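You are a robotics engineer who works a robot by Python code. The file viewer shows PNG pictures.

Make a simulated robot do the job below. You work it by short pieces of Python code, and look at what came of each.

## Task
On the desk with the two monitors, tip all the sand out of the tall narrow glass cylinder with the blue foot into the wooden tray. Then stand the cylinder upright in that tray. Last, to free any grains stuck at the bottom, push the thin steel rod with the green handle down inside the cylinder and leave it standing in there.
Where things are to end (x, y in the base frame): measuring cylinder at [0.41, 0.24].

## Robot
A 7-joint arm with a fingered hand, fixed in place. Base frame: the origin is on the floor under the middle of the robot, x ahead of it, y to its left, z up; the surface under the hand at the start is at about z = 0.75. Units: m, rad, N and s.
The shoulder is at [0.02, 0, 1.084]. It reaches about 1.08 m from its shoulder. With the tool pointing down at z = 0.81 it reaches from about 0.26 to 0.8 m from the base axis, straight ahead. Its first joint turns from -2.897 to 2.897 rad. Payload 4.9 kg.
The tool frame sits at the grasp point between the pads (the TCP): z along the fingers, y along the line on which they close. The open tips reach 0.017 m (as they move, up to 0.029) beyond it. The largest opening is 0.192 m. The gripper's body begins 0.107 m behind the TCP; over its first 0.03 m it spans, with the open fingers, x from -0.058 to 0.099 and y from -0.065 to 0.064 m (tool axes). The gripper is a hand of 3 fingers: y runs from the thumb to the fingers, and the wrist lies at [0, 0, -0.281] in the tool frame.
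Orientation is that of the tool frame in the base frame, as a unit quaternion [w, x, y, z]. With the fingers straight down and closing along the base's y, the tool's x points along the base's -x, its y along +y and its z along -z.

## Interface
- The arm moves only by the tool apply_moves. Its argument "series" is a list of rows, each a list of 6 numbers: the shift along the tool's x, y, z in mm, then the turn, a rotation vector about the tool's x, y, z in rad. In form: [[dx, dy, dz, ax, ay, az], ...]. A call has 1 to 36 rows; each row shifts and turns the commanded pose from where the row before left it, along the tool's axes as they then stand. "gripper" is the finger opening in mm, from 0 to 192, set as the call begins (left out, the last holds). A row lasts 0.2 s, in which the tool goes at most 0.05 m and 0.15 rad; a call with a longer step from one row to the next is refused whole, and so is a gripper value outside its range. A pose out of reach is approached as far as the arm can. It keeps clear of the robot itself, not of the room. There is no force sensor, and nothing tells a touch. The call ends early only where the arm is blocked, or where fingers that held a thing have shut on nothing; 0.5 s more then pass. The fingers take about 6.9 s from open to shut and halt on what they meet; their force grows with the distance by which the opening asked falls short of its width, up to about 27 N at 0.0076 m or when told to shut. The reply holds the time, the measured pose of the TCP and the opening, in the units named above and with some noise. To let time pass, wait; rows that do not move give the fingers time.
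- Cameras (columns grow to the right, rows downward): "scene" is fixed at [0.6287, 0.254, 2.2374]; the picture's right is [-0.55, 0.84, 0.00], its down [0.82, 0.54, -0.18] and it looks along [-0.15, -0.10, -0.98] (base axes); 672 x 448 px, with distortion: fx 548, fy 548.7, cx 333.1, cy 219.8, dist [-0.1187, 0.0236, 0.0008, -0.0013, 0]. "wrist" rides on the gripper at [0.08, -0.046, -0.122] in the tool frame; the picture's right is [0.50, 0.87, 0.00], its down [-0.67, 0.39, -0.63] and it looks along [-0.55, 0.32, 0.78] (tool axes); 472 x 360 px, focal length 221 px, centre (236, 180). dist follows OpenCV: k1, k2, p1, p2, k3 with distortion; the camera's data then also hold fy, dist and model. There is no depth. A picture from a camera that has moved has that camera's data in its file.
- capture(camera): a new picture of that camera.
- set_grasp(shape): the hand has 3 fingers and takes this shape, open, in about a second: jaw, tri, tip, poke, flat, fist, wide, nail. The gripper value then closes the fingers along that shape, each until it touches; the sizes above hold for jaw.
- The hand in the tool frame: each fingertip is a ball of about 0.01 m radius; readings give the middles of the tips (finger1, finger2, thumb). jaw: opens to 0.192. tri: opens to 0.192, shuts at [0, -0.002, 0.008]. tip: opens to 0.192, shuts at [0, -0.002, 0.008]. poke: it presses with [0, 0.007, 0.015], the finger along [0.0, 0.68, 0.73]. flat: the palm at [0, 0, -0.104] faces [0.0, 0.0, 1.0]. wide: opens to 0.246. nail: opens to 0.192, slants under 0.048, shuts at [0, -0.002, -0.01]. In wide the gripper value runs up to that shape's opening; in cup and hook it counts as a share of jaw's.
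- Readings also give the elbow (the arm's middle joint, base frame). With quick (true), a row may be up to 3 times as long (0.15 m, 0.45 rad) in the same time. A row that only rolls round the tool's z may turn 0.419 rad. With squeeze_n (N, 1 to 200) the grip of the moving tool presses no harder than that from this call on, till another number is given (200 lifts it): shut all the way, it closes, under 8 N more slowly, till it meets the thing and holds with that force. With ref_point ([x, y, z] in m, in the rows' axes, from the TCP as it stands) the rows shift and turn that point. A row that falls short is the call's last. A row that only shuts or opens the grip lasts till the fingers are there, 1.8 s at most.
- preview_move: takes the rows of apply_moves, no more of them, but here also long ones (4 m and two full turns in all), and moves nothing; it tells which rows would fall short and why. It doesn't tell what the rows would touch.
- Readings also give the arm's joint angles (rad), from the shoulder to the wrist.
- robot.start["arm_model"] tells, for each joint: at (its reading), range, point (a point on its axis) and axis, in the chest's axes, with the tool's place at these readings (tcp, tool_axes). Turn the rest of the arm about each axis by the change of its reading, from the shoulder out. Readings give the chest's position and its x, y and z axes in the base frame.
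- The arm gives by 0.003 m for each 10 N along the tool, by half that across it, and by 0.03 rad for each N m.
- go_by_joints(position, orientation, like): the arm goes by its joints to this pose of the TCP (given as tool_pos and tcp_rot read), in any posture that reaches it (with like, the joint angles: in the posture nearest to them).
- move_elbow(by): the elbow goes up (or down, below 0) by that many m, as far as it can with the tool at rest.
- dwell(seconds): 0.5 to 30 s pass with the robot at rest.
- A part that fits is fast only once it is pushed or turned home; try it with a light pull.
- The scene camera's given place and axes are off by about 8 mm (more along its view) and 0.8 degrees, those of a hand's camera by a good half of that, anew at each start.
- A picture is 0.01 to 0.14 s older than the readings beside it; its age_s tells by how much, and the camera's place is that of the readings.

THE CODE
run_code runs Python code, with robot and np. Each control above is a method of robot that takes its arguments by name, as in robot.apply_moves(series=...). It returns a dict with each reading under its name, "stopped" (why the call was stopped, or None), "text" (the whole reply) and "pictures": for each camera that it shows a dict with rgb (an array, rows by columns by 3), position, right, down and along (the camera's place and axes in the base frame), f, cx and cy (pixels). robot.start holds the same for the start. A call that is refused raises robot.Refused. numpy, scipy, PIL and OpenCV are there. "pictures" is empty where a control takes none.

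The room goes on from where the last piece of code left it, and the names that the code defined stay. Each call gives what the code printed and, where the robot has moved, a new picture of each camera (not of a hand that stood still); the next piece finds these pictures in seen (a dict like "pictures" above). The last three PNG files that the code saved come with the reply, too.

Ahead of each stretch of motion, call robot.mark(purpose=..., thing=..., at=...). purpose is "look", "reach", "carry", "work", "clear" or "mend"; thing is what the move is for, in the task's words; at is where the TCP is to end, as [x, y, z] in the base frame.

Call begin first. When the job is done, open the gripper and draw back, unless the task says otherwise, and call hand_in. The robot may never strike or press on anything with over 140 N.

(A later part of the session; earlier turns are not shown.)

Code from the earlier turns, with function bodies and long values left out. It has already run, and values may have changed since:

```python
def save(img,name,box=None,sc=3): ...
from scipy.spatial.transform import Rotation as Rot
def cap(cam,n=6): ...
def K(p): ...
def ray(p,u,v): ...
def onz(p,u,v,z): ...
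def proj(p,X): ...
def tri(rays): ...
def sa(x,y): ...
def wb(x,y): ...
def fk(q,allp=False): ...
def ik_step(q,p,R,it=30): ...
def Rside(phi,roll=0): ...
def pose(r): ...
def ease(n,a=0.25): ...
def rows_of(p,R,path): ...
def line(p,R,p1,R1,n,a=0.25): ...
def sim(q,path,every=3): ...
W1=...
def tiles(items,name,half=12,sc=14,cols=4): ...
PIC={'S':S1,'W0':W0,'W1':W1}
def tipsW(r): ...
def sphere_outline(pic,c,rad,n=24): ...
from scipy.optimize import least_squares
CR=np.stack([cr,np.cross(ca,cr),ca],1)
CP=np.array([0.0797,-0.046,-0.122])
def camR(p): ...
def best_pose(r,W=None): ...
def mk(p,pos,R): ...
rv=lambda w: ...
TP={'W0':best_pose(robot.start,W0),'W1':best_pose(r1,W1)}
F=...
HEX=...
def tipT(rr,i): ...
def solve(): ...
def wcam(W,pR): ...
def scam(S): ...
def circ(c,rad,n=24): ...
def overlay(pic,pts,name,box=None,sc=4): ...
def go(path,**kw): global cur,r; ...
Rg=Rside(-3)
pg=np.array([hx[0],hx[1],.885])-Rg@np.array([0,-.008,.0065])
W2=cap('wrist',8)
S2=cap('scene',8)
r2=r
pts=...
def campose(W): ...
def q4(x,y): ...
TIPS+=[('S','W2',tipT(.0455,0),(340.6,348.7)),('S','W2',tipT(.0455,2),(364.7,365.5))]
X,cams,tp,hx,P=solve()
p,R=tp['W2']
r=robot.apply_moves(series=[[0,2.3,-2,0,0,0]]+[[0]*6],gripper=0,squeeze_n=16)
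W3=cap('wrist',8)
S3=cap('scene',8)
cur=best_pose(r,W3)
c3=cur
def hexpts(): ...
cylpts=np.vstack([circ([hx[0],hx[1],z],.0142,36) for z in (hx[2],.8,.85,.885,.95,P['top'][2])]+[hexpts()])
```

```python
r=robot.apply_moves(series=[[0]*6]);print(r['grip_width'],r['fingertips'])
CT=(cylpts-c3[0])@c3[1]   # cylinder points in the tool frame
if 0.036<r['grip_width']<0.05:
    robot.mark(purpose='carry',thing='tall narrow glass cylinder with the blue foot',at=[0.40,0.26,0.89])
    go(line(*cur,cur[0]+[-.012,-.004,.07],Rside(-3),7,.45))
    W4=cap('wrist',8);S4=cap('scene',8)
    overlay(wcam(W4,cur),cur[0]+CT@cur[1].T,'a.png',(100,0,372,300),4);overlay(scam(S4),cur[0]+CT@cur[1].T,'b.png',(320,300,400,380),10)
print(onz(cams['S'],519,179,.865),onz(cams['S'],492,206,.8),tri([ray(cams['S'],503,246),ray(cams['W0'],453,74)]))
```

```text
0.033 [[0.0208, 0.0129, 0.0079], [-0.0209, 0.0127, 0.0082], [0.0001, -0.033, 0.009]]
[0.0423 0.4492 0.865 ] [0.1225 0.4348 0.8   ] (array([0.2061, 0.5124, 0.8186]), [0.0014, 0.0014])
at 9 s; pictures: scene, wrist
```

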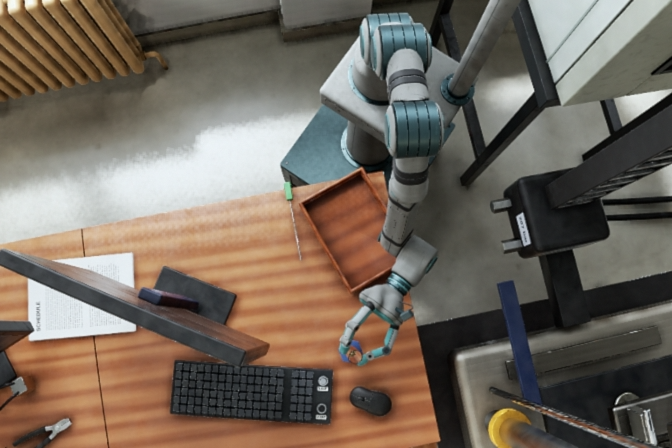

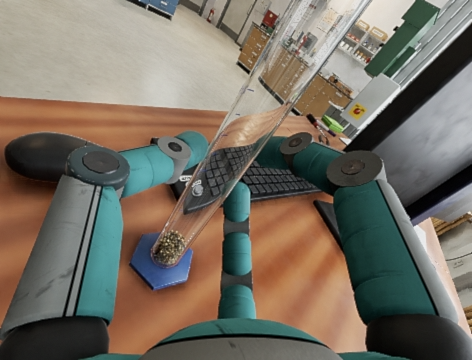

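```python
W3b=cap('wrist',8);c3=best_pose(r,W3b);print(c3[0])
overlay(wcam(W3b,c3),cylpts,'c.png',(100,0,372,300),3)
robot.mark(purpose='carry',thing='tall narrow glass cylinder with the blue foot',at=[0.40,0.26,0.89])
go(line(*cur,cur[0]+[-.012,-.004,.07],Rside(-3),7,.45))
W4=cap('wrist',8);S4=cap('scene',8)
overlay(wcam(W4,cur),cur[0]+CT@cur[1].T,'a.png',(100,0,372,300),3);overlay(scam(S4),cur[0]+CT@cur[1].T,'b.png',(320,300,400,380),10)
```

```text
[0.6468 0.3237 0.8864]
t: 11.1
tool_pos: [0.6336, 0.3184, 0.9567]
tcp_rot: [0.018, 0.707, -0.017, 0.707]
grip_width: 0.0259
shape: jaw
fingertips: [[0.0079, 0.0088, 0.0055], [-0.0079, 0.0072, 0.0059], [-0.0001, -0.0317, 0.0086]]
joint angles: [-0.679, 0.443, 0.478, 1.88, -2.382, 1.319, -1.803]
elbow: [0.2115, 0.1551, 1.324]
joints allow a turn about the tool's z of: [4.887, -1.222]
chest position: [-0.0002, 0.0001, 1.0834]
chest axes: [[1.0, 0.0, -0.0001], [0.0, 1.0, -0.0001], [0.0001, 0.0001, 1.0]]
aim [0.6347 0.3199 0.9565] meas [0.6337 0.3182 0.9569] rot err [-0.0007  0.0001  0.0021]
at 12 s; pictures: scene, wrist, c.png, a.png, b.png
```

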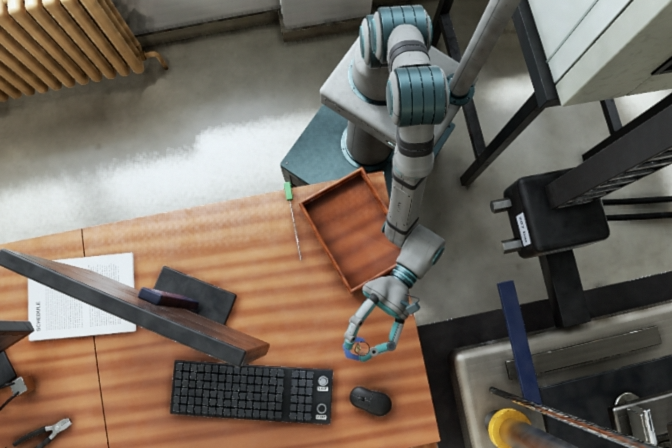

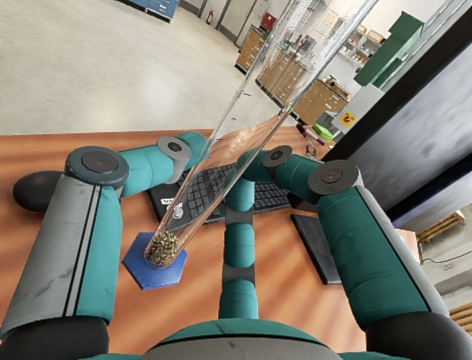

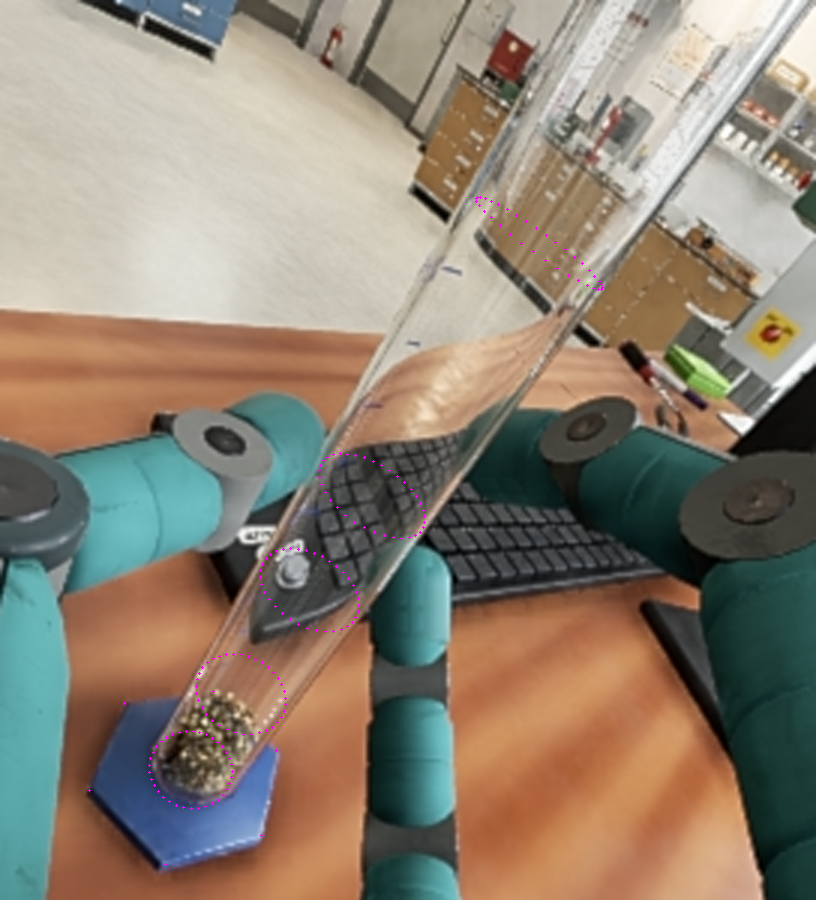

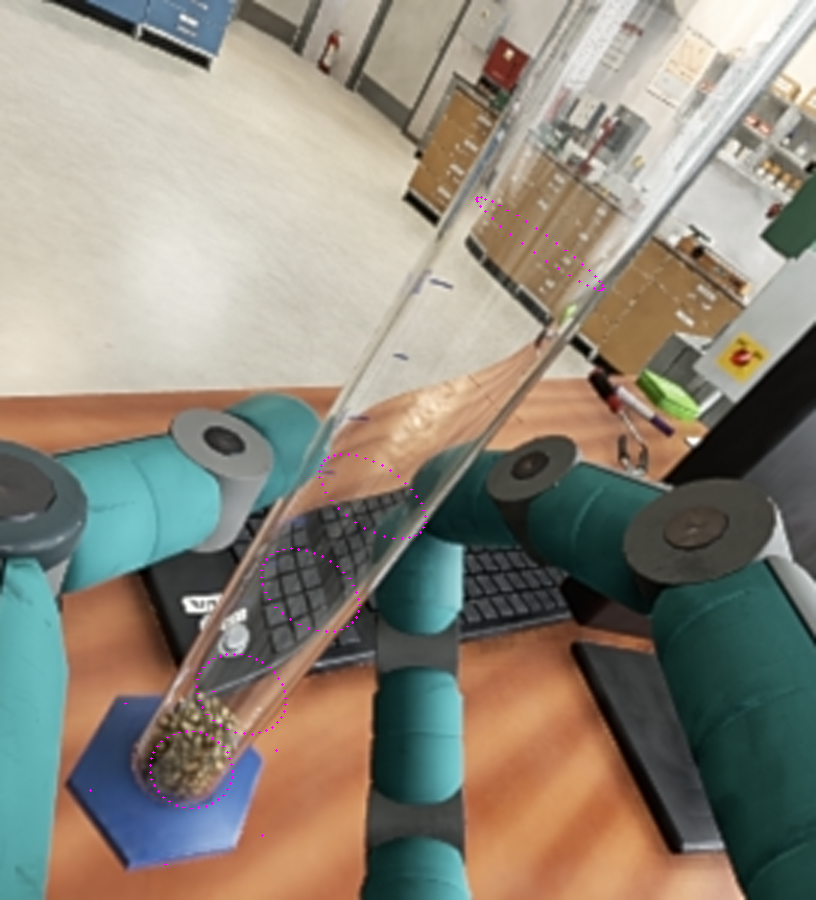

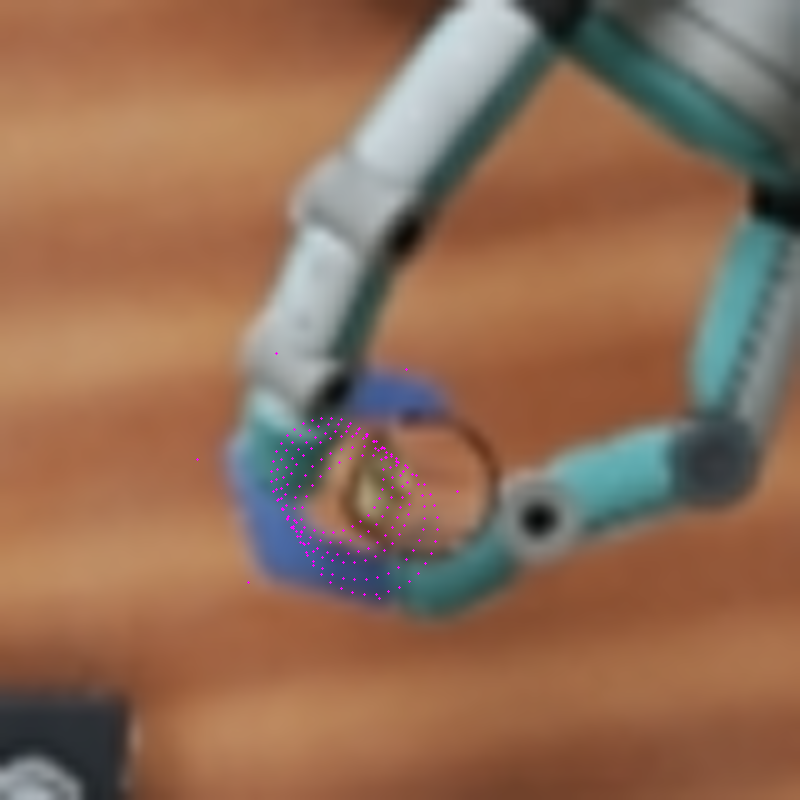

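```python
tiles([('W4 foot',W4,(156,260))],'a.png',half=38,sc=11,cols=1)
save(W4['rgb'],'b.png',(130,0,380,260),4)
tiles([('S4',S4,(359,349))],'c.png',half=20,sc=16,cols=1)
```

```text
at 12 s; pictures: a.png, b.png, c.png
```

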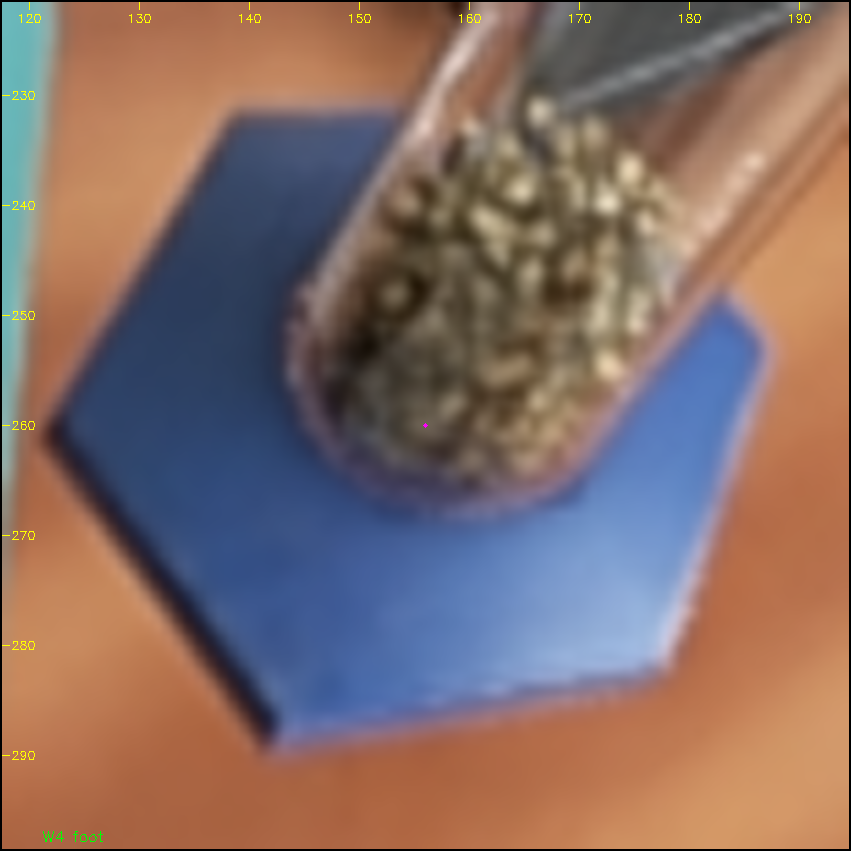

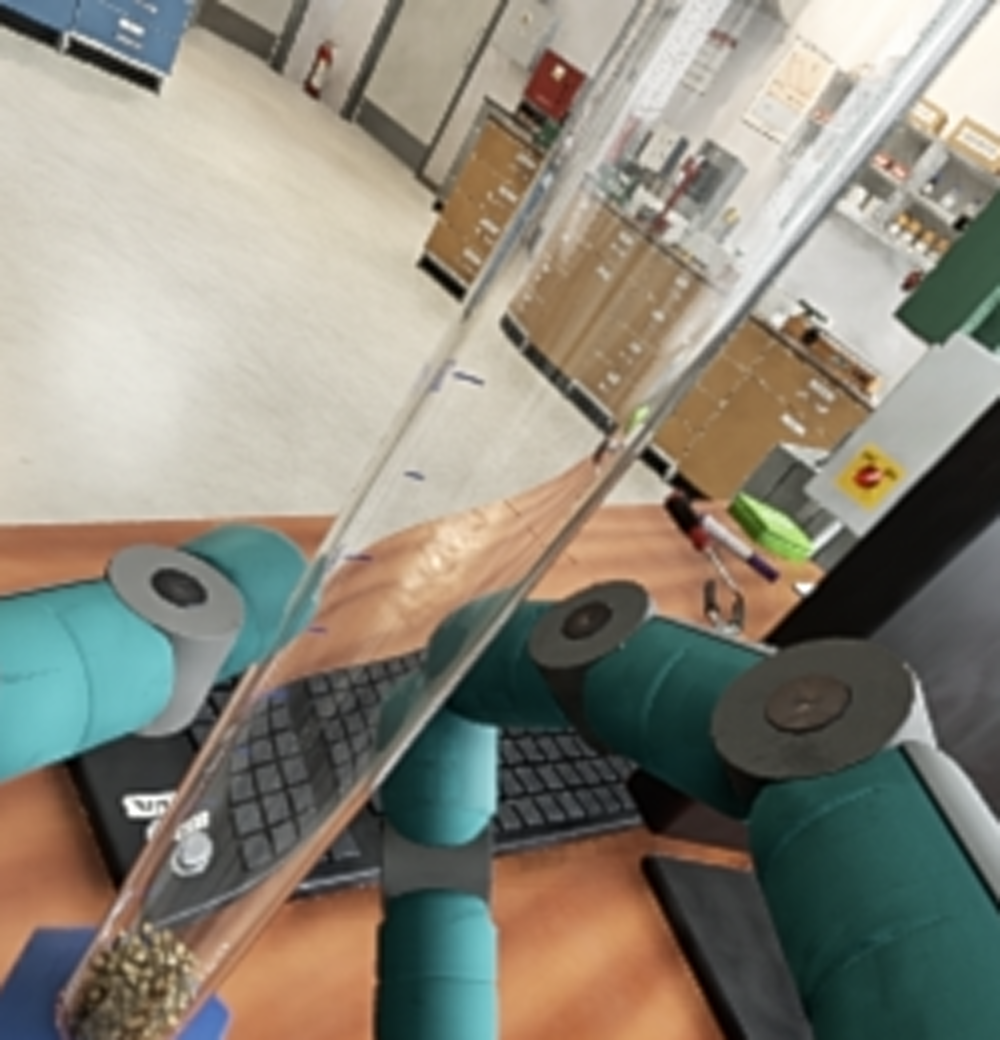

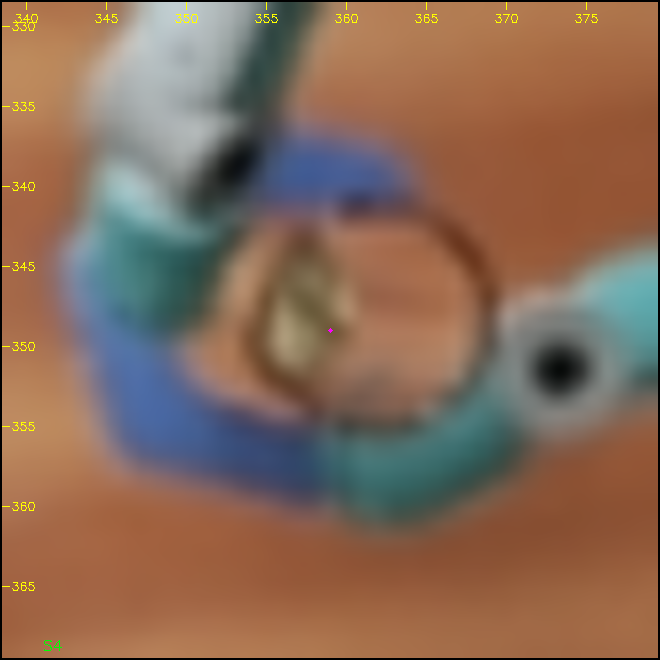

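```python
HC=P['top'][2]-hx[2]
def fitcyl(Wc,Sc,pR,hexo,edges,rim,x0=None):
    p,R=pR
    def model(x):
        Rc=R@Rside(-3).T@rv(x[3:6]);c=p+R@x[:3];return c,Rc
    def res(x):
        c,Rc=model(x);o=[]
        for k,uv in hexo.items():
            a=hx[4]-k*np.pi/3;o.append(proj(Wc,c+Rc@(hx[3]*np.array([np.cos(a),np.sin(a),0])))[0]-uv)
        for uv in edges:
            oo,d=ray(Wc,*uv);n=np.cross(d,Rc[:,2]);n/=np.linalg.norm(n);o.append([(abs(n@(c-oo))-.0143)/.0006])
        if rim is not None:o.append(proj(Sc,c+Rc[:,2]*HC)[0]-rim)
        return np.concatenate(o)
    s=least_squares(res,[-.134,-.008,.007,0,0,0] if x0 is None else x0,x_scale=.01)
    c,Rc=model(s.x);ax=R.T@Rc[:,2];f=s.x[:3]
    print('rms',np.sqrt(np.mean(s.fun**2)).round(2),'foot',f,'axis',ax,'at grip',f-ax*f[0]/ax[0],'lip',f+ax*HC,'spin',s.x[5].round(3))
    return f,ax,s.x
qb4=lambda x,y:(130+(x+.5)/4-.5,(y+.5)/4-.5)
c4=best_pose(r,W4)
ft,ax,xx=fitcyl(wcam(W4,c4),scam(S4),c4,{0:(187.5,253),1:(178,282),2:(143,287.7),3:(123,259.5),4:(138.5,231.2)},[qb4(*e) for e in [(628,0),(465,305),(333,520),(190,765),(1000,2),(750,315),(525,598),(290,897)]],(361.7,348))
```

```text
rms 0.98 foot [-0.134  -0.014   0.0048] axis [ 0.9981  0.0015 -0.0619] at grip [ 0.     -0.0138 -0.0035] lip [ 0.1124 -0.0137 -0.0105] spin -0.128
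at 12 s; pictures: none, as the robot has not moved
```

```python
def footmask(W):
    a=W['rgb'].astype(float)[215:320,95:215]
    m=np.clip((a[...,2]-a[...,0]+10)/30,0,1)*np.clip((a[...,2]-a[...,1]-5)/10,0,1)
    yy,xx_=np.mgrid[215:320,95:215];return np.array([(m*xx_).sum()/m.sum(),(m*yy).sum()/m.sum(),m.sum()])
print(footmask(W3),footmask(W3b),footmask(W4),footmask(seen['wrist']))
Wa=cap('wrist',6);print(footmask(Wa))
r=robot.dwell(seconds=0.5);print(r['t'],r['grip_width'],r['fingertips'])
Wb=cap('wrist',6);print(footmask(Wb))
save(np.hstack([W4['rgb'][:300,110:390],Wb['rgb'][:300,110:390],np.clip(128+3*(Wb['rgb'].astype(int)-W4['rgb']),0,255).astype(np.uint8)[:300,110:390]]),'a.png',None,2)
```

```text
[ 158.5702  264.8914 1729.0267] [ 158.6989  265.1108 1743.8467] [ 151.9359  265.0298 1735.0067] [ 151.9361  265.6101 1753.6067]
[ 151.9413  265.6052 1754.1867]
12.8 0.0267 [[0.0079, 0.0088, 0.0055], [-0.0067, 0.0084, 0.0046], [0.0008, -0.0317, 0.0076]]
[ 151.9637  265.521  1747.47  ]
at 13 s; pictures: scene, wrist, a.png
```

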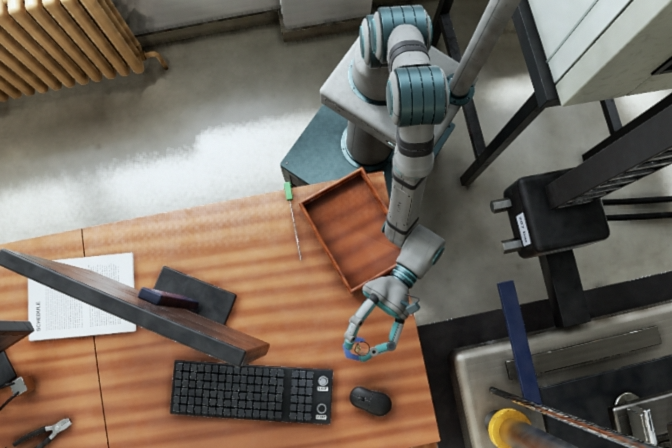

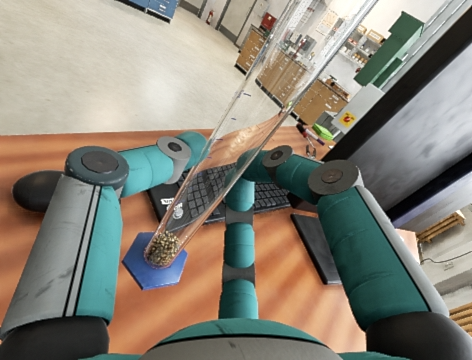

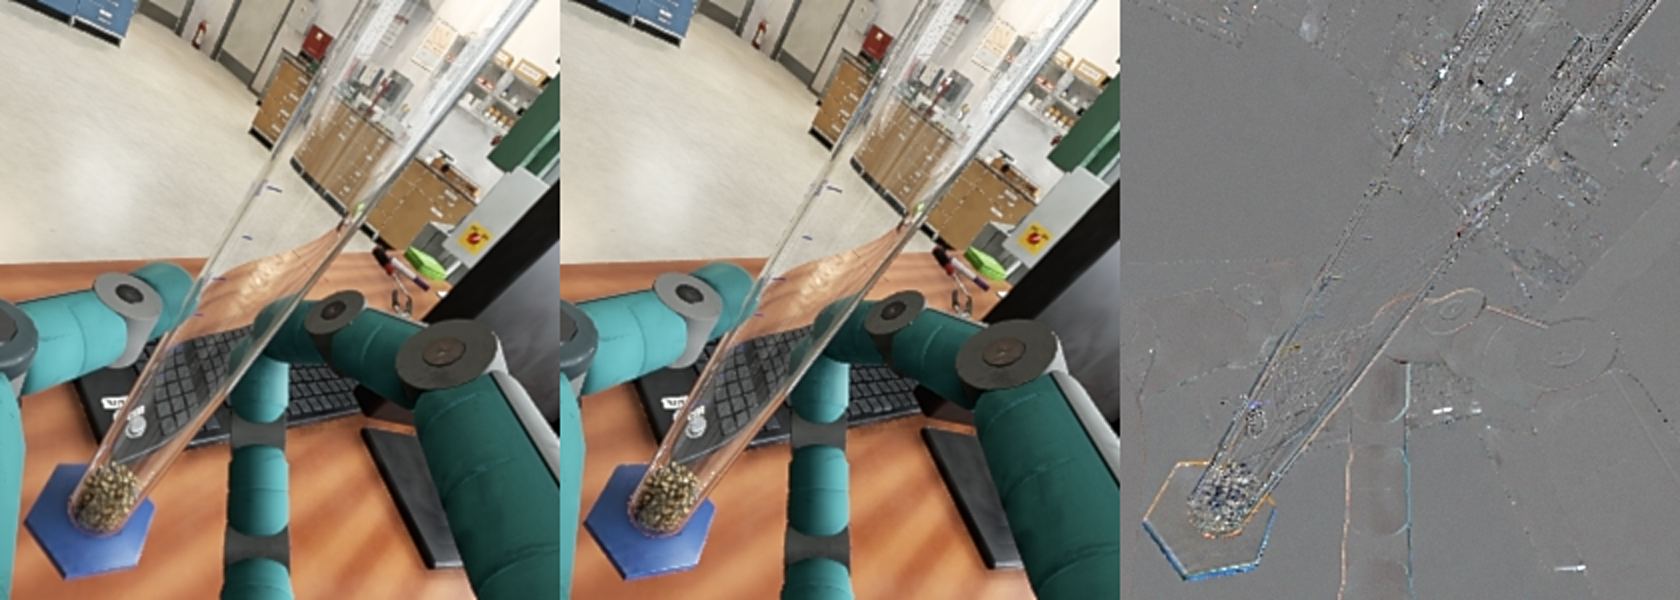

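```python
from scipy.interpolate import PchipInterpolator as Pchip
def Rp(phi,pitch,roll): return Rot.from_euler('ZY',[phi,pitch],degrees=True).as_matrix()@Rside(0,roll)
def keypath(keys,n,a=.25,ts=None):
    k=np.array(keys,float);f=Pchip(np.linspace(0,1,len(k)) if ts is None else ts,k)
    return [(v[:3],Rp(*v[3:])) for v in f(ease(n,a))]
def lowest(p,R,c,rad):
    a=R@ax;return (p+R@c)[2]-rad*np.sqrt(1-a[2]**2)
lip=ft+ax*HC
path=keypath([[*cur[0],-3,0,0],[.52,.292,.948,-7,2,30],[.408,.264,.903,-11,6,70]],16,.35)
for p,R in path[::2]: print(p,'foot',(p+R@ft).round(3),round(lowest(p,R,ft-ax*.004,.034),3))
q=sim(np.array(r['joint angles']),path,8)
robot.mark(purpose='carry',thing='tall narrow glass cylinder with the blue foot',at=[.408,.264,.903])
go(path)
W5=cap('wrist',6);S5=cap('scene',6);print(footmask(W5))
def cylmodel(pR):
    e1=np.cross(ax,[0,0,1.]);e1/=np.linalg.norm(e1);e2=np.cross(ax,e1);t=np.linspace(0,2*np.pi,24,endpoint=False)[:,None]
    T=np.vstack([ft+ax*h+rad*(e1*np.cos(t)+e2*np.sin(t)) for h,rad in [(0,.033),(.05,.0143),(.134,.0143),(.2,.0143),(HC,.0155)]])
    return pR[0]+T@pR[1].T
overlay(wcam(W5,cur),cylmodel(cur),'a.png',None,3);overlay(scam(S5),cylmodel(cur),'b.png',(280,110,540,320),4)
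```

```text
[0.6315 0.3184 0.9567] foot [0.637 0.334 0.823] 0.817
[0.6113 0.3137 0.9562] foot [0.617 0.34  0.824] 0.816
[0.577  0.3057 0.9542] foot [0.584 0.351 0.827] 0.815
[0.539  0.2966 0.9503] foot [0.548 0.364 0.834] 0.816
[0.5011 0.2874 0.9444] foot [0.514 0.376 0.844] 0.821
[0.4635 0.2781 0.9315] foot [0.48  0.387 0.854] 0.825
[0.4302 0.2697 0.9153] foot [0.452 0.392 0.863] 0.831
[0.4106 0.2647 0.9045] foot [0.436 0.392 0.869] 0.836
0 [0.632 0.318 0.957] q [-0.69  0.44  0.48  1.88 -2.37  1.32 -1.79] err 0.000 wrist [0.35 0.33 0.96] elb [0.21 0.16 1.33] j5 [0.27 0.21 1.21]
8 [0.501 0.287 0.944] q [-0.93  0.24  0.59  2.12 -2.06  1.44 -1.11] err 0.000 wrist [0.22 0.32 0.96] elb [0.14 0.16 1.35] j5 [0.18 0.21 1.23]
15 [0.408 0.264 0.903] q [-1.19  0.18  0.71  2.17 -1.75  1.45 -0.42] err 0.000 wrist [0.13 0.32 0.93] elb [0.09 0.18 1.34] j5 [0.11 0.23 1.21]
t: 16.8
tool_pos: [0.4056, 0.2621, 0.9008]
tcp_rot: [-0.331, 0.564, -0.481, 0.584]
grip_width: 0.0268
shape: jaw
fingertips: [[0.0079, 0.0088, 0.0055], [-0.0067, 0.0084, 0.0046], [0.0008, -0.0317, 0.0076]]
joint angles: [-1.197, 0.278, 0.583, 2.246, -1.749, 1.466, -0.384]
elbow: [0.0988, 0.1983, 1.346]
joints allow a turn about the tool's z of: [0.175, -2.618]
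chest position: [-0.0003, 0.0001, 1.0834]
chest axes: [[1.0, 0.0, 0.0], [0.0, 1.0, -0.0001], [0.0, 0.0001, 1.0]]
aim [0.408 0.264 0.903] meas [0.4055 0.262  0.9007] rot err [-0.0014 -0.0058  0.0007]
[ 156.315   265.3634 1932.2767]
at 17 s; pictures: scene, wrist, a.png, b.png
```

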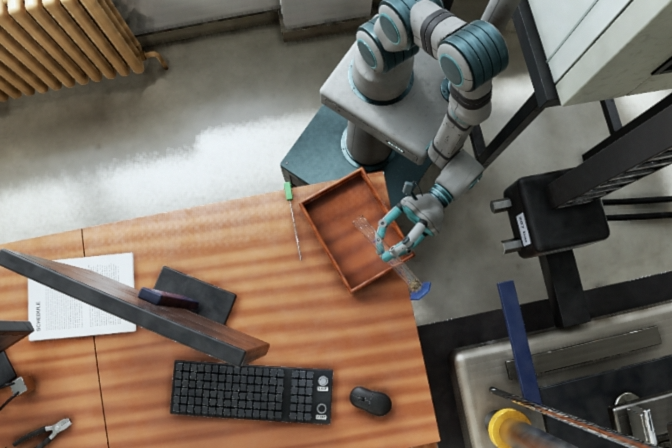

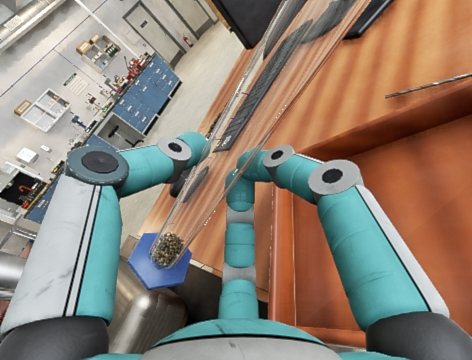

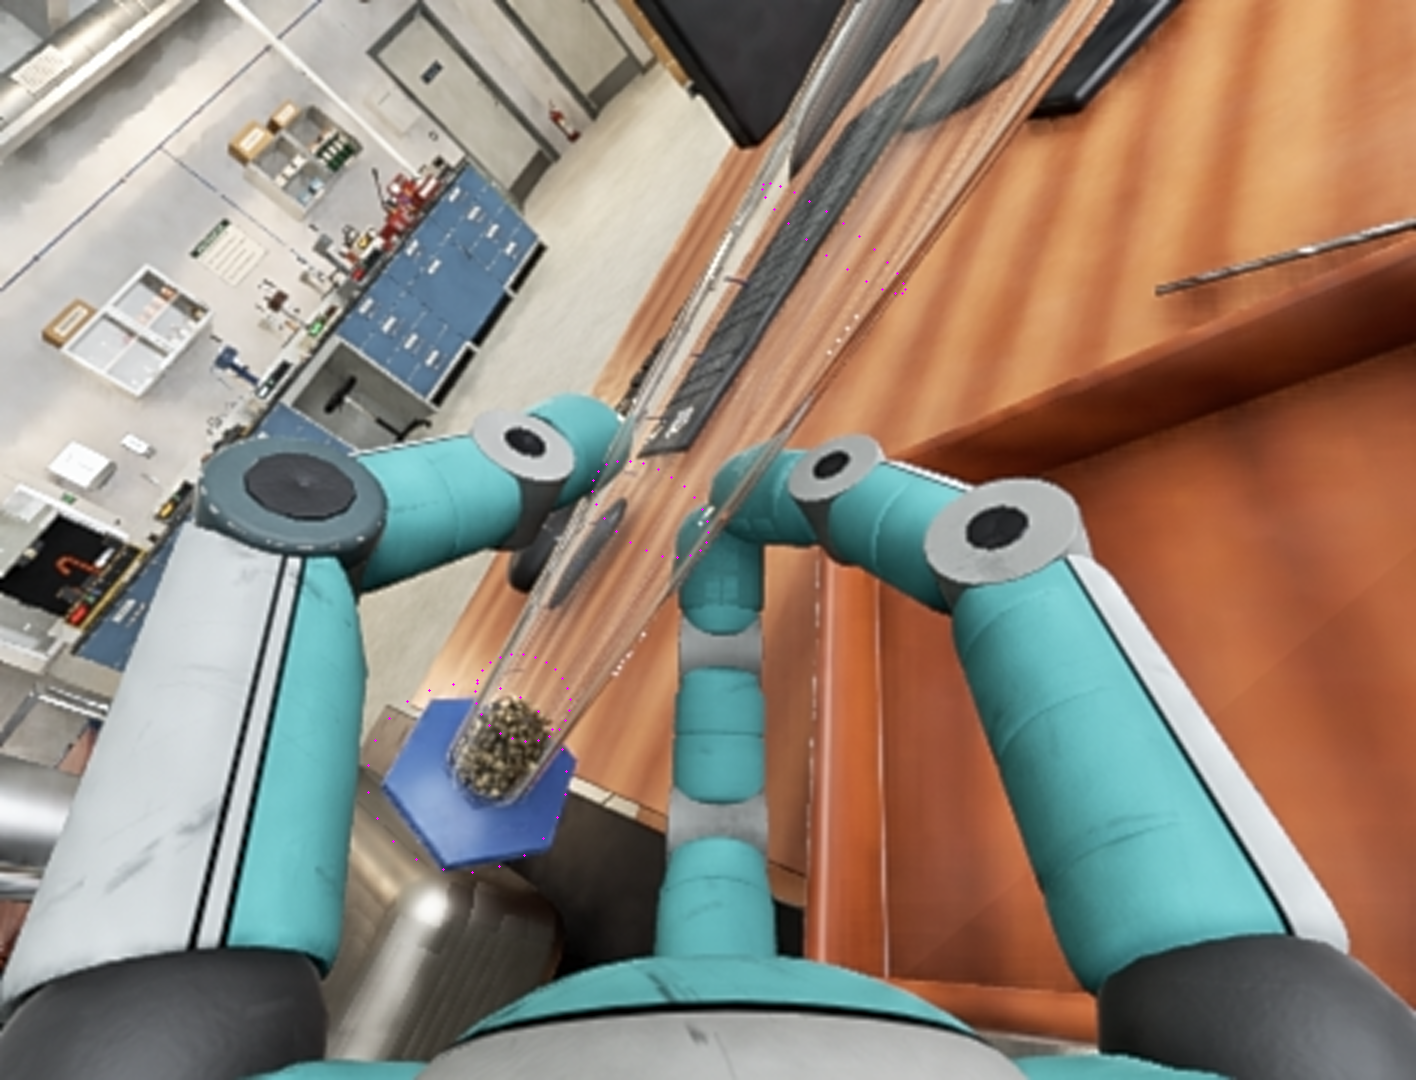

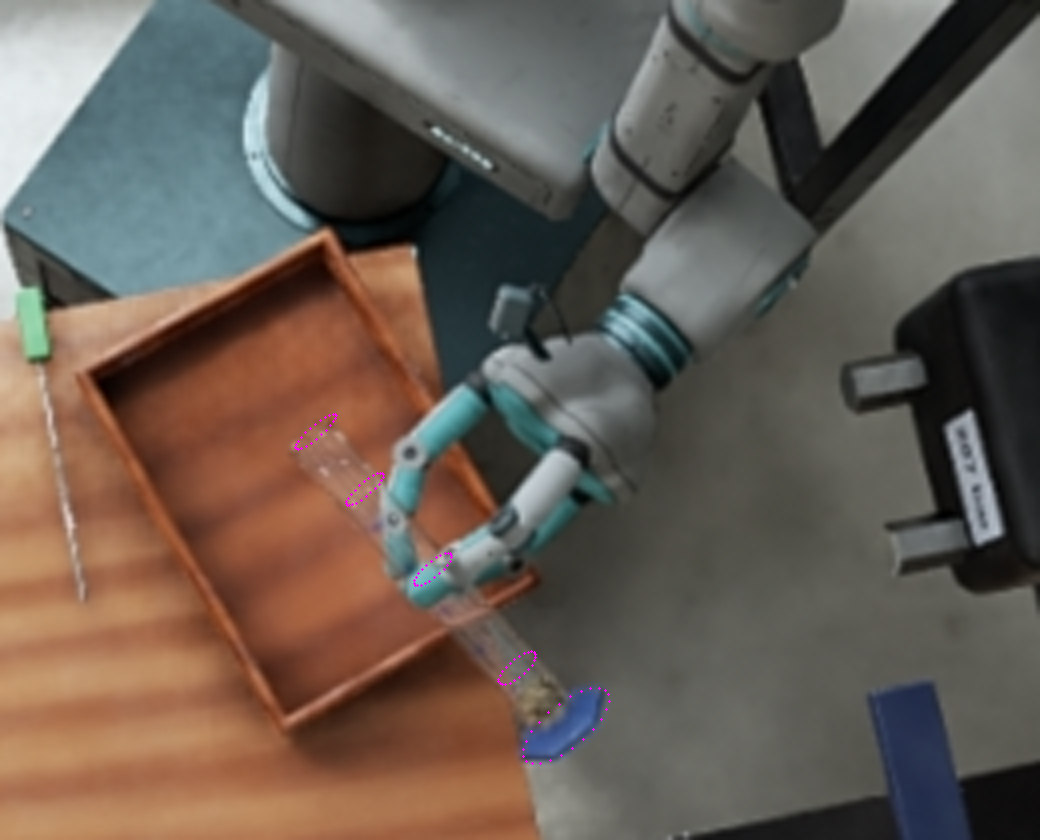

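```python
def pourkey(phi,pitch,roll,z,xy=(.374,.152)):
    R=Rp(phi,pitch,roll);a=R@ax;dn=np.array([0,0,-1.])+a*a[2];dn/=np.linalg.norm(dn)
    o=R@lip+dn*.014
    return [xy[0]-o[0],xy[1]-o[1],z,phi,pitch,roll]
keys=[[*cur[0],-11,6,70],pourkey(-12,9,92,.872),pourkey(-13,10,110,.864),pourkey(-14,10,127,.868),pourkey(-15,10,145,.884)]
path=keypath(keys,30,.15,ts=[0,.2,.47,.75,1])
for p,R in path[::3]+path[-1:]: print(p,'lip',(p+R@lip).round(3),round(lowest(p,R,lip,.0155),3))
q=sim(np.array(r['joint angles']),path,8)
print(robot.preview_move(series=rows_of(*cur,path))['text'])
print(robot.preview_move(series=[[0,0,0,0,0,.1]]*13)['text'])
```

```text
[0.4055 0.262  0.8994] lip [0.381 0.163 0.95 ] 0.935
[0.4056 0.2615 0.8846] lip [0.378 0.156 0.917] 0.902
[0.406  0.2601 0.8719] lip [0.374 0.152 0.883] 0.868
[0.408  0.2576 0.867 ] lip [0.372 0.15  0.862] 0.847
[0.4109 0.2536 0.8643] lip [0.373 0.148 0.846] 0.831
[0.4123 0.2487 0.8643] lip [0.372 0.147 0.833] 0.819
[0.4134 0.242  0.8658] lip [0.371 0.146 0.823] 0.809
[0.4137 0.2339 0.8683] lip [0.37  0.145 0.813] 0.8
[0.4131 0.2237 0.8739] lip [0.369 0.144 0.806] 0.795
[0.4118 0.2124 0.8818] lip [0.368 0.143 0.803] 0.793
[0.4113 0.2094 0.884 ] lip [0.368 0.143 0.803] 0.793
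0 [0.405 0.262 0.899] q [-1.2   0.27  0.58  2.25 -1.75  1.46 -0.37] err 0.000 wrist [0.13 0.32 0.93] elb [0.1  0.2  1.35] j5 [0.11 0.24 1.21]
8 [0.407 0.259 0.868] q [-1.19  0.29  0.65  2.18 -1.73  1.4   0.11] err 0.000 wrist [0.14 0.32 0.91] elb [0.1  0.2  1.33] j5 [0.12 0.24 1.2 ]
16 [0.413 0.247 0.865] q [-1.16  0.26  0.69  2.17 -1.75  1.39  0.43] err 0.000 wrist [0.14 0.31 0.91] elb [0.11 0.2  1.33] j5 [0.12 0.24 1.2 ]
24 [0.413 0.224 0.874] q [-1.13  0.18  0.73  2.2  -1.76  1.39  0.77] err 0.000 wrist [0.15 0.29 0.92] elb [0.11 0.18 1.34] j5 [0.12 0.22 1.21]
29 [0.411 0.209 0.884] q [-1.11  0.12  0.75  2.24 -1.76  1.39  0.92] err 0.000 wrist [0.14 0.28 0.93] elb [0.1  0.17 1.35] j5 [0.12 0.21 1.22]
would fall short: row 7 (row 7: the arm would meet the robot's body; short by 0.002 m and 0.052 rad; another posture of the arm reaches the last pose)
fingertips at the last pose, as now bent (base frame): [[0.415, 0.212, 0.873], [0.42, 0.22, 0.886], [0.416, 0.183, 0.902]]
every row is in reach
fingertips at the last pose, as now bent (base frame): [[0.41, 0.265, 0.89], [0.413, 0.273, 0.903], [0.411, 0.237, 0.92]]
at 17 s; pictures: scene, wrist
```

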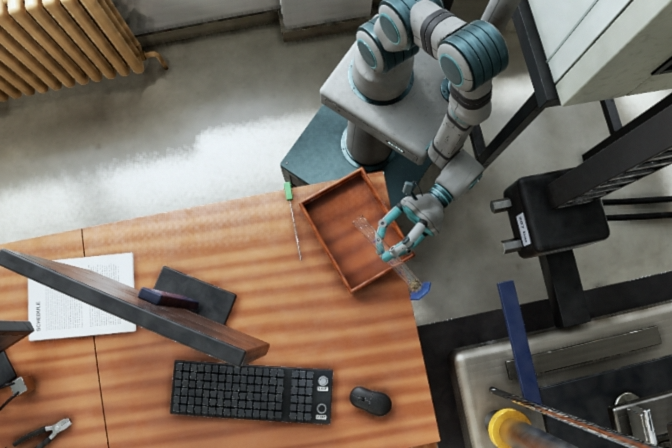

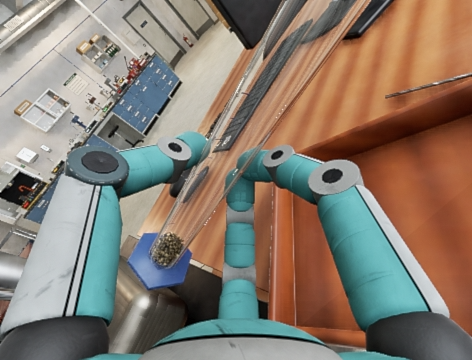

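```python
Sc=cams['S']
for z in (.8,.85,.88,.91): print(z,proj(Sc,[.02,0,z]),onz(Sc,421,156,z),onz(Sc,319.5,90,z),onz(Sc,457,90,z))
pts=np.vstack([circ([.02,0,z],.075,40) for z in (.85,.91)])
overlay(scam(S5),np.vstack([pts,fk(np.array(r['joint angles']),True)[2]]),'a.png',(310,0,620,280),4)
for z in (.86,.9): print([onz(Sc,*uv,z).round(3) for uv in [(519,179),(537,252),(545,186),(553,210)]])
print(onz(Sc,492,206,.82),onz(Sc,503,246,.82))
for phi in (-15,-20,-25,-30):
  for pitch in (10,16,22):
    keys=[[*cur[0],-11,6,70],pourkey((phi*2-11)/3,(pitch*3+6)/4,92,.875),pourkey(phi,pitch,110,.864),pourkey(phi-3,pitch,127,.868),pourkey(phi-6,pitch,145,.884)]
    path=keypath(keys,30,.15,ts=[0,.2,.47,.75,1])
    print(phi,pitch,robot.preview_move(series=rows_of(*cur,path))['text'].split('\n')[0][:90],[(p-.281*R[:,2]).round(3) for p,R in (path[7],path[15],path[-1])])
```

```text
0.8 [[378.5201  91.0279]] [0.1137 0.2001 0.8   ] [ 0.111  -0.1384  0.8   ] [-0.1099  0.181   0.8   ]
0.85 [[380.0146  83.4173]] [0.1315 0.202  0.85  ] [ 0.1289 -0.1247  0.85  ] [-0.0843  0.1835  0.85  ]
0.88 [[380.9573  78.6136]] [0.1421 0.2031 0.88  ] [ 0.1396 -0.1165  0.88  ] [-0.0689  0.185   0.88  ]
0.91 [[381.937   73.6192]] [0.1528 0.2042 0.91  ] [ 0.1503 -0.1083  0.91  ] [-0.0536  0.1865  0.91  ]
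[array([0.04, 0.45, 0.86]), array([0.18 , 0.587, 0.86 ]), array([0.016, 0.518, 0.86 ]), array([0.06 , 0.568, 0.86 ])]
[array([0.057, 0.444, 0.9  ]), array([0.193, 0.577, 0.9  ]), array([0.034, 0.51 , 0.9  ]), array([0.077, 0.558, 0.9  ])]
[0.1295 0.4323 0.82  ] [0.205  0.5123 0.82  ]
-15 10 every row is in reach [array([0.141, 0.325, 0.918]), array([0.15 , 0.321, 0.913]), array([0.159, 0.304, 0.933])]
-15 16 every row is in reach [array([0.145, 0.324, 0.941]), array([0.159, 0.319, 0.942]), array([0.172, 0.3  , 0.961])]
-15 22 every row is in reach [array([0.15 , 0.323, 0.964]), array([0.171, 0.316, 0.97 ]), array([0.188, 0.295, 0.989])]
-20 10 every row is in reach [array([0.152, 0.34 , 0.918]), array([0.166, 0.341, 0.913]), array([0.173, 0.323, 0.933])]
-20 16 every row is in reach [array([0.156, 0.338, 0.941]), array([0.175, 0.338, 0.942]), array([0.186, 0.317, 0.961])]
-20 22 every row is in reach [array([0.162, 0.337, 0.964]), array([0.187, 0.334, 0.97 ]), array([0.201, 0.311, 0.989])]
-25 10 every row is in reach [array([0.165, 0.353, 0.918]), array([0.183, 0.358, 0.913]), array([0.189, 0.339, 0.933])]
-25 16 every row is in reach [array([0.169, 0.352, 0.941]), array([0.192, 0.354, 0.942]), array([0.201, 0.333, 0.961])]
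-25 22 every row is in reach [array([0.174, 0.35 , 0.964]), array([0.203, 0.349, 0.97 ]), array([0.216, 0.325, 0.989])]
-30 10 every row is in reach [array([0.178, 0.366, 0.918]), array([0.202, 0.374, 0.913]), array([0.206, 0.355, 0.933])]
-30 16 every row is in reach [array([0.182, 0.365, 0.941]), array([0.21 , 0.37 , 0.942]), array([0.217, 0.347, 0.961])]
-30 22 every row is in reach [array([0.188, 0.362, 0.964]), array([0.221, 0.364, 0.97 ]), array([0.231, 0.338, 0.989])]
at 17 s; pictures: scene, wrist, a.png
```

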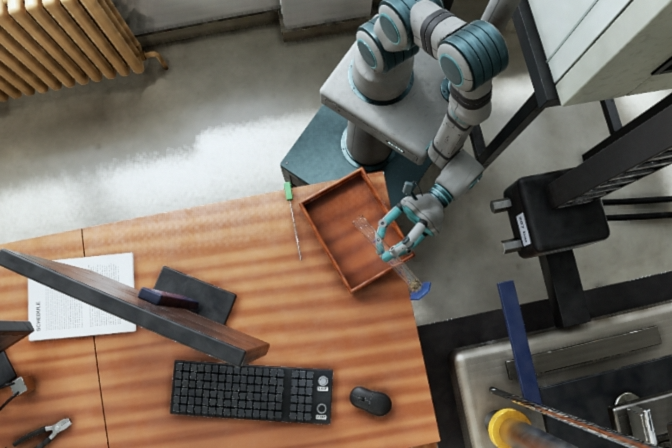

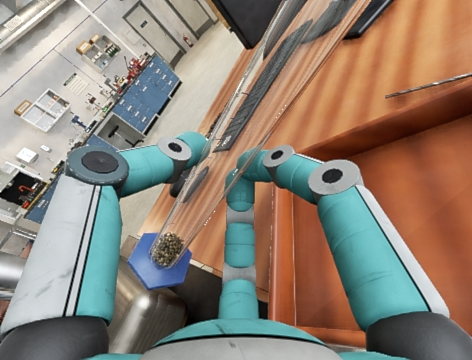

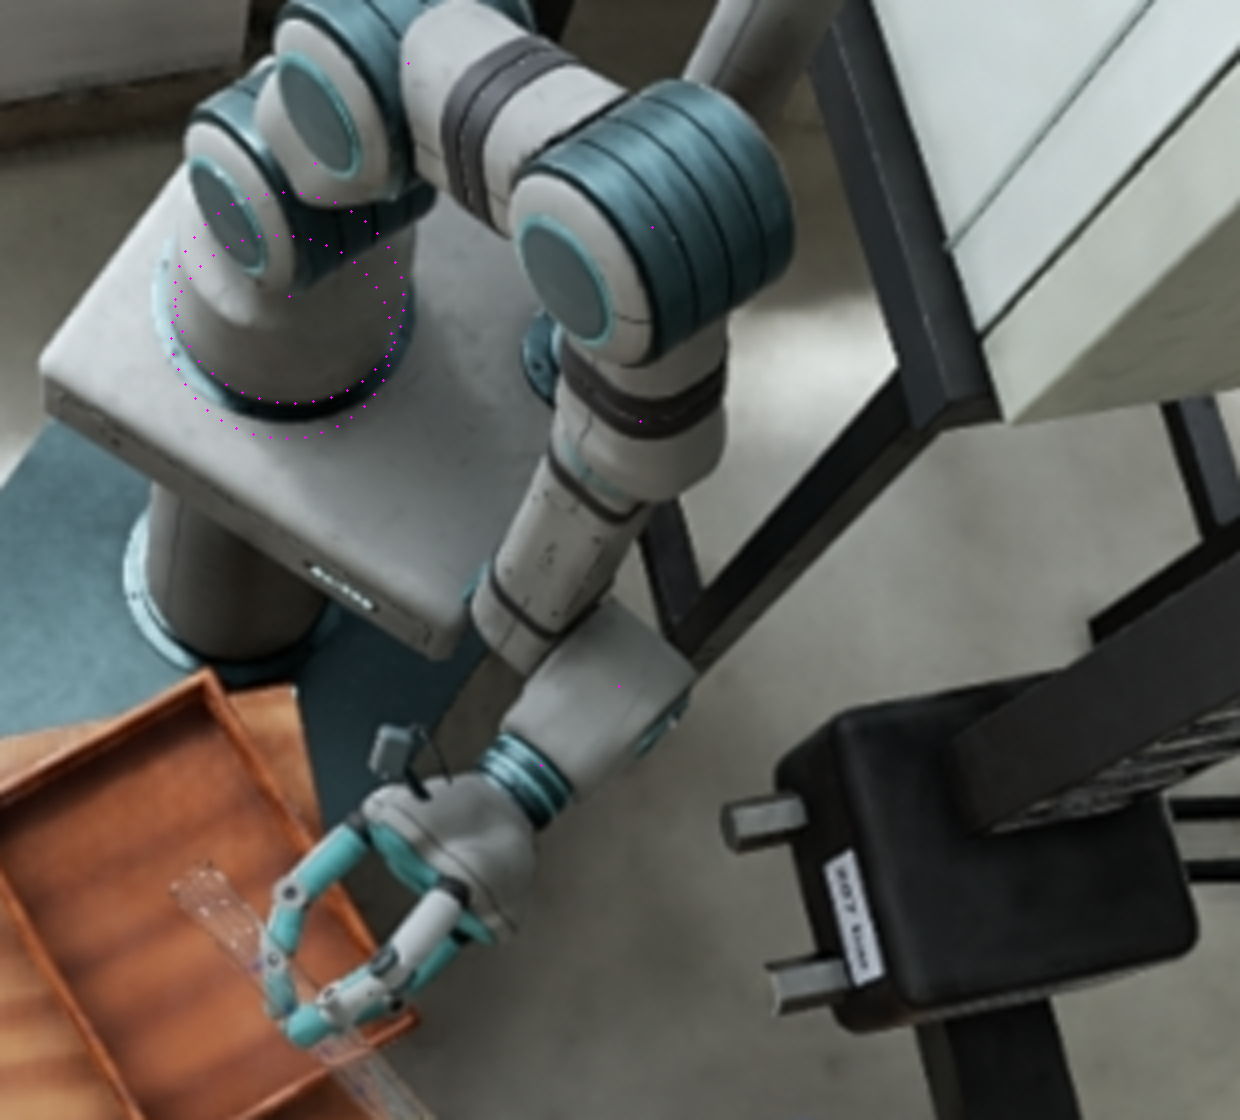

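```python
xy=(.378,.153)
keys=[[*cur[0],-11,6,70],pourkey(-19,10,92,.875,xy),pourkey(-21,11,110,.865,xy),pourkey(-24,11,127,.869,xy),pourkey(-28,11,145,.885,xy)]
path=keypath(keys,30,.15,ts=[0,.2,.47,.75,1])
print([round(lowest(p,R,lip,.0155),3) for p,R in path[::3]])
robot.mark(purpose='work',thing='tip the sand out of the cylinder into the wooden tray',at=path[-1][0].round(3).tolist())
go(path+[path[-1]]*4);kcur=keys[-1]
W6=cap('wrist',6);S6=cap('scene',6);print(footmask(W6))
overlay(wcam(W6,cur),cylmodel(cur),'a.png',None,3);save(S6['rgb'],'b.png',(280,130,480,320),5)
```

```text
[np.float64(0.936), np.float64(0.904), np.float64(0.871), np.float64(0.849), np.float64(0.833), np.float64(0.82), np.float64(0.81), np.float64(0.802), np.float64(0.796), np.float64(0.795)]
t: 23.9
tool_pos: [0.4296, 0.2037, 0.8862]
tcp_rot: [0.541, -0.05, 0.771, -0.332]
grip_width: 0.0268
shape: jaw
fingertips: [[0.0079, 0.0088, 0.0055], [-0.0067, 0.0084, 0.0046], [0.0008, -0.0317, 0.0076]]
joint angles: [-1.119, 0.202, 0.698, 2.094, -1.51, 1.381, 0.806]
elbow: [0.1085, 0.1828, 1.3404]
joints allow a turn about the tool's z of: [2.269, -3.84]
chest position: [-0.0003, 0.0001, 1.0834]
chest axes: [[1.0, 0.0, 0.0], [0.0, 1.0, -0.0001], [0.0, 0.0001, 1.0]]
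aim [0.4284 0.2001 0.885 ] meas [0.4298 0.2038 0.8864] rot err [-0.0016  0.0053  0.0048]
[ 154.9076  260.9796 2164.9533]
at 24 s; pictures: scene, wrist, a.png, b.png
```

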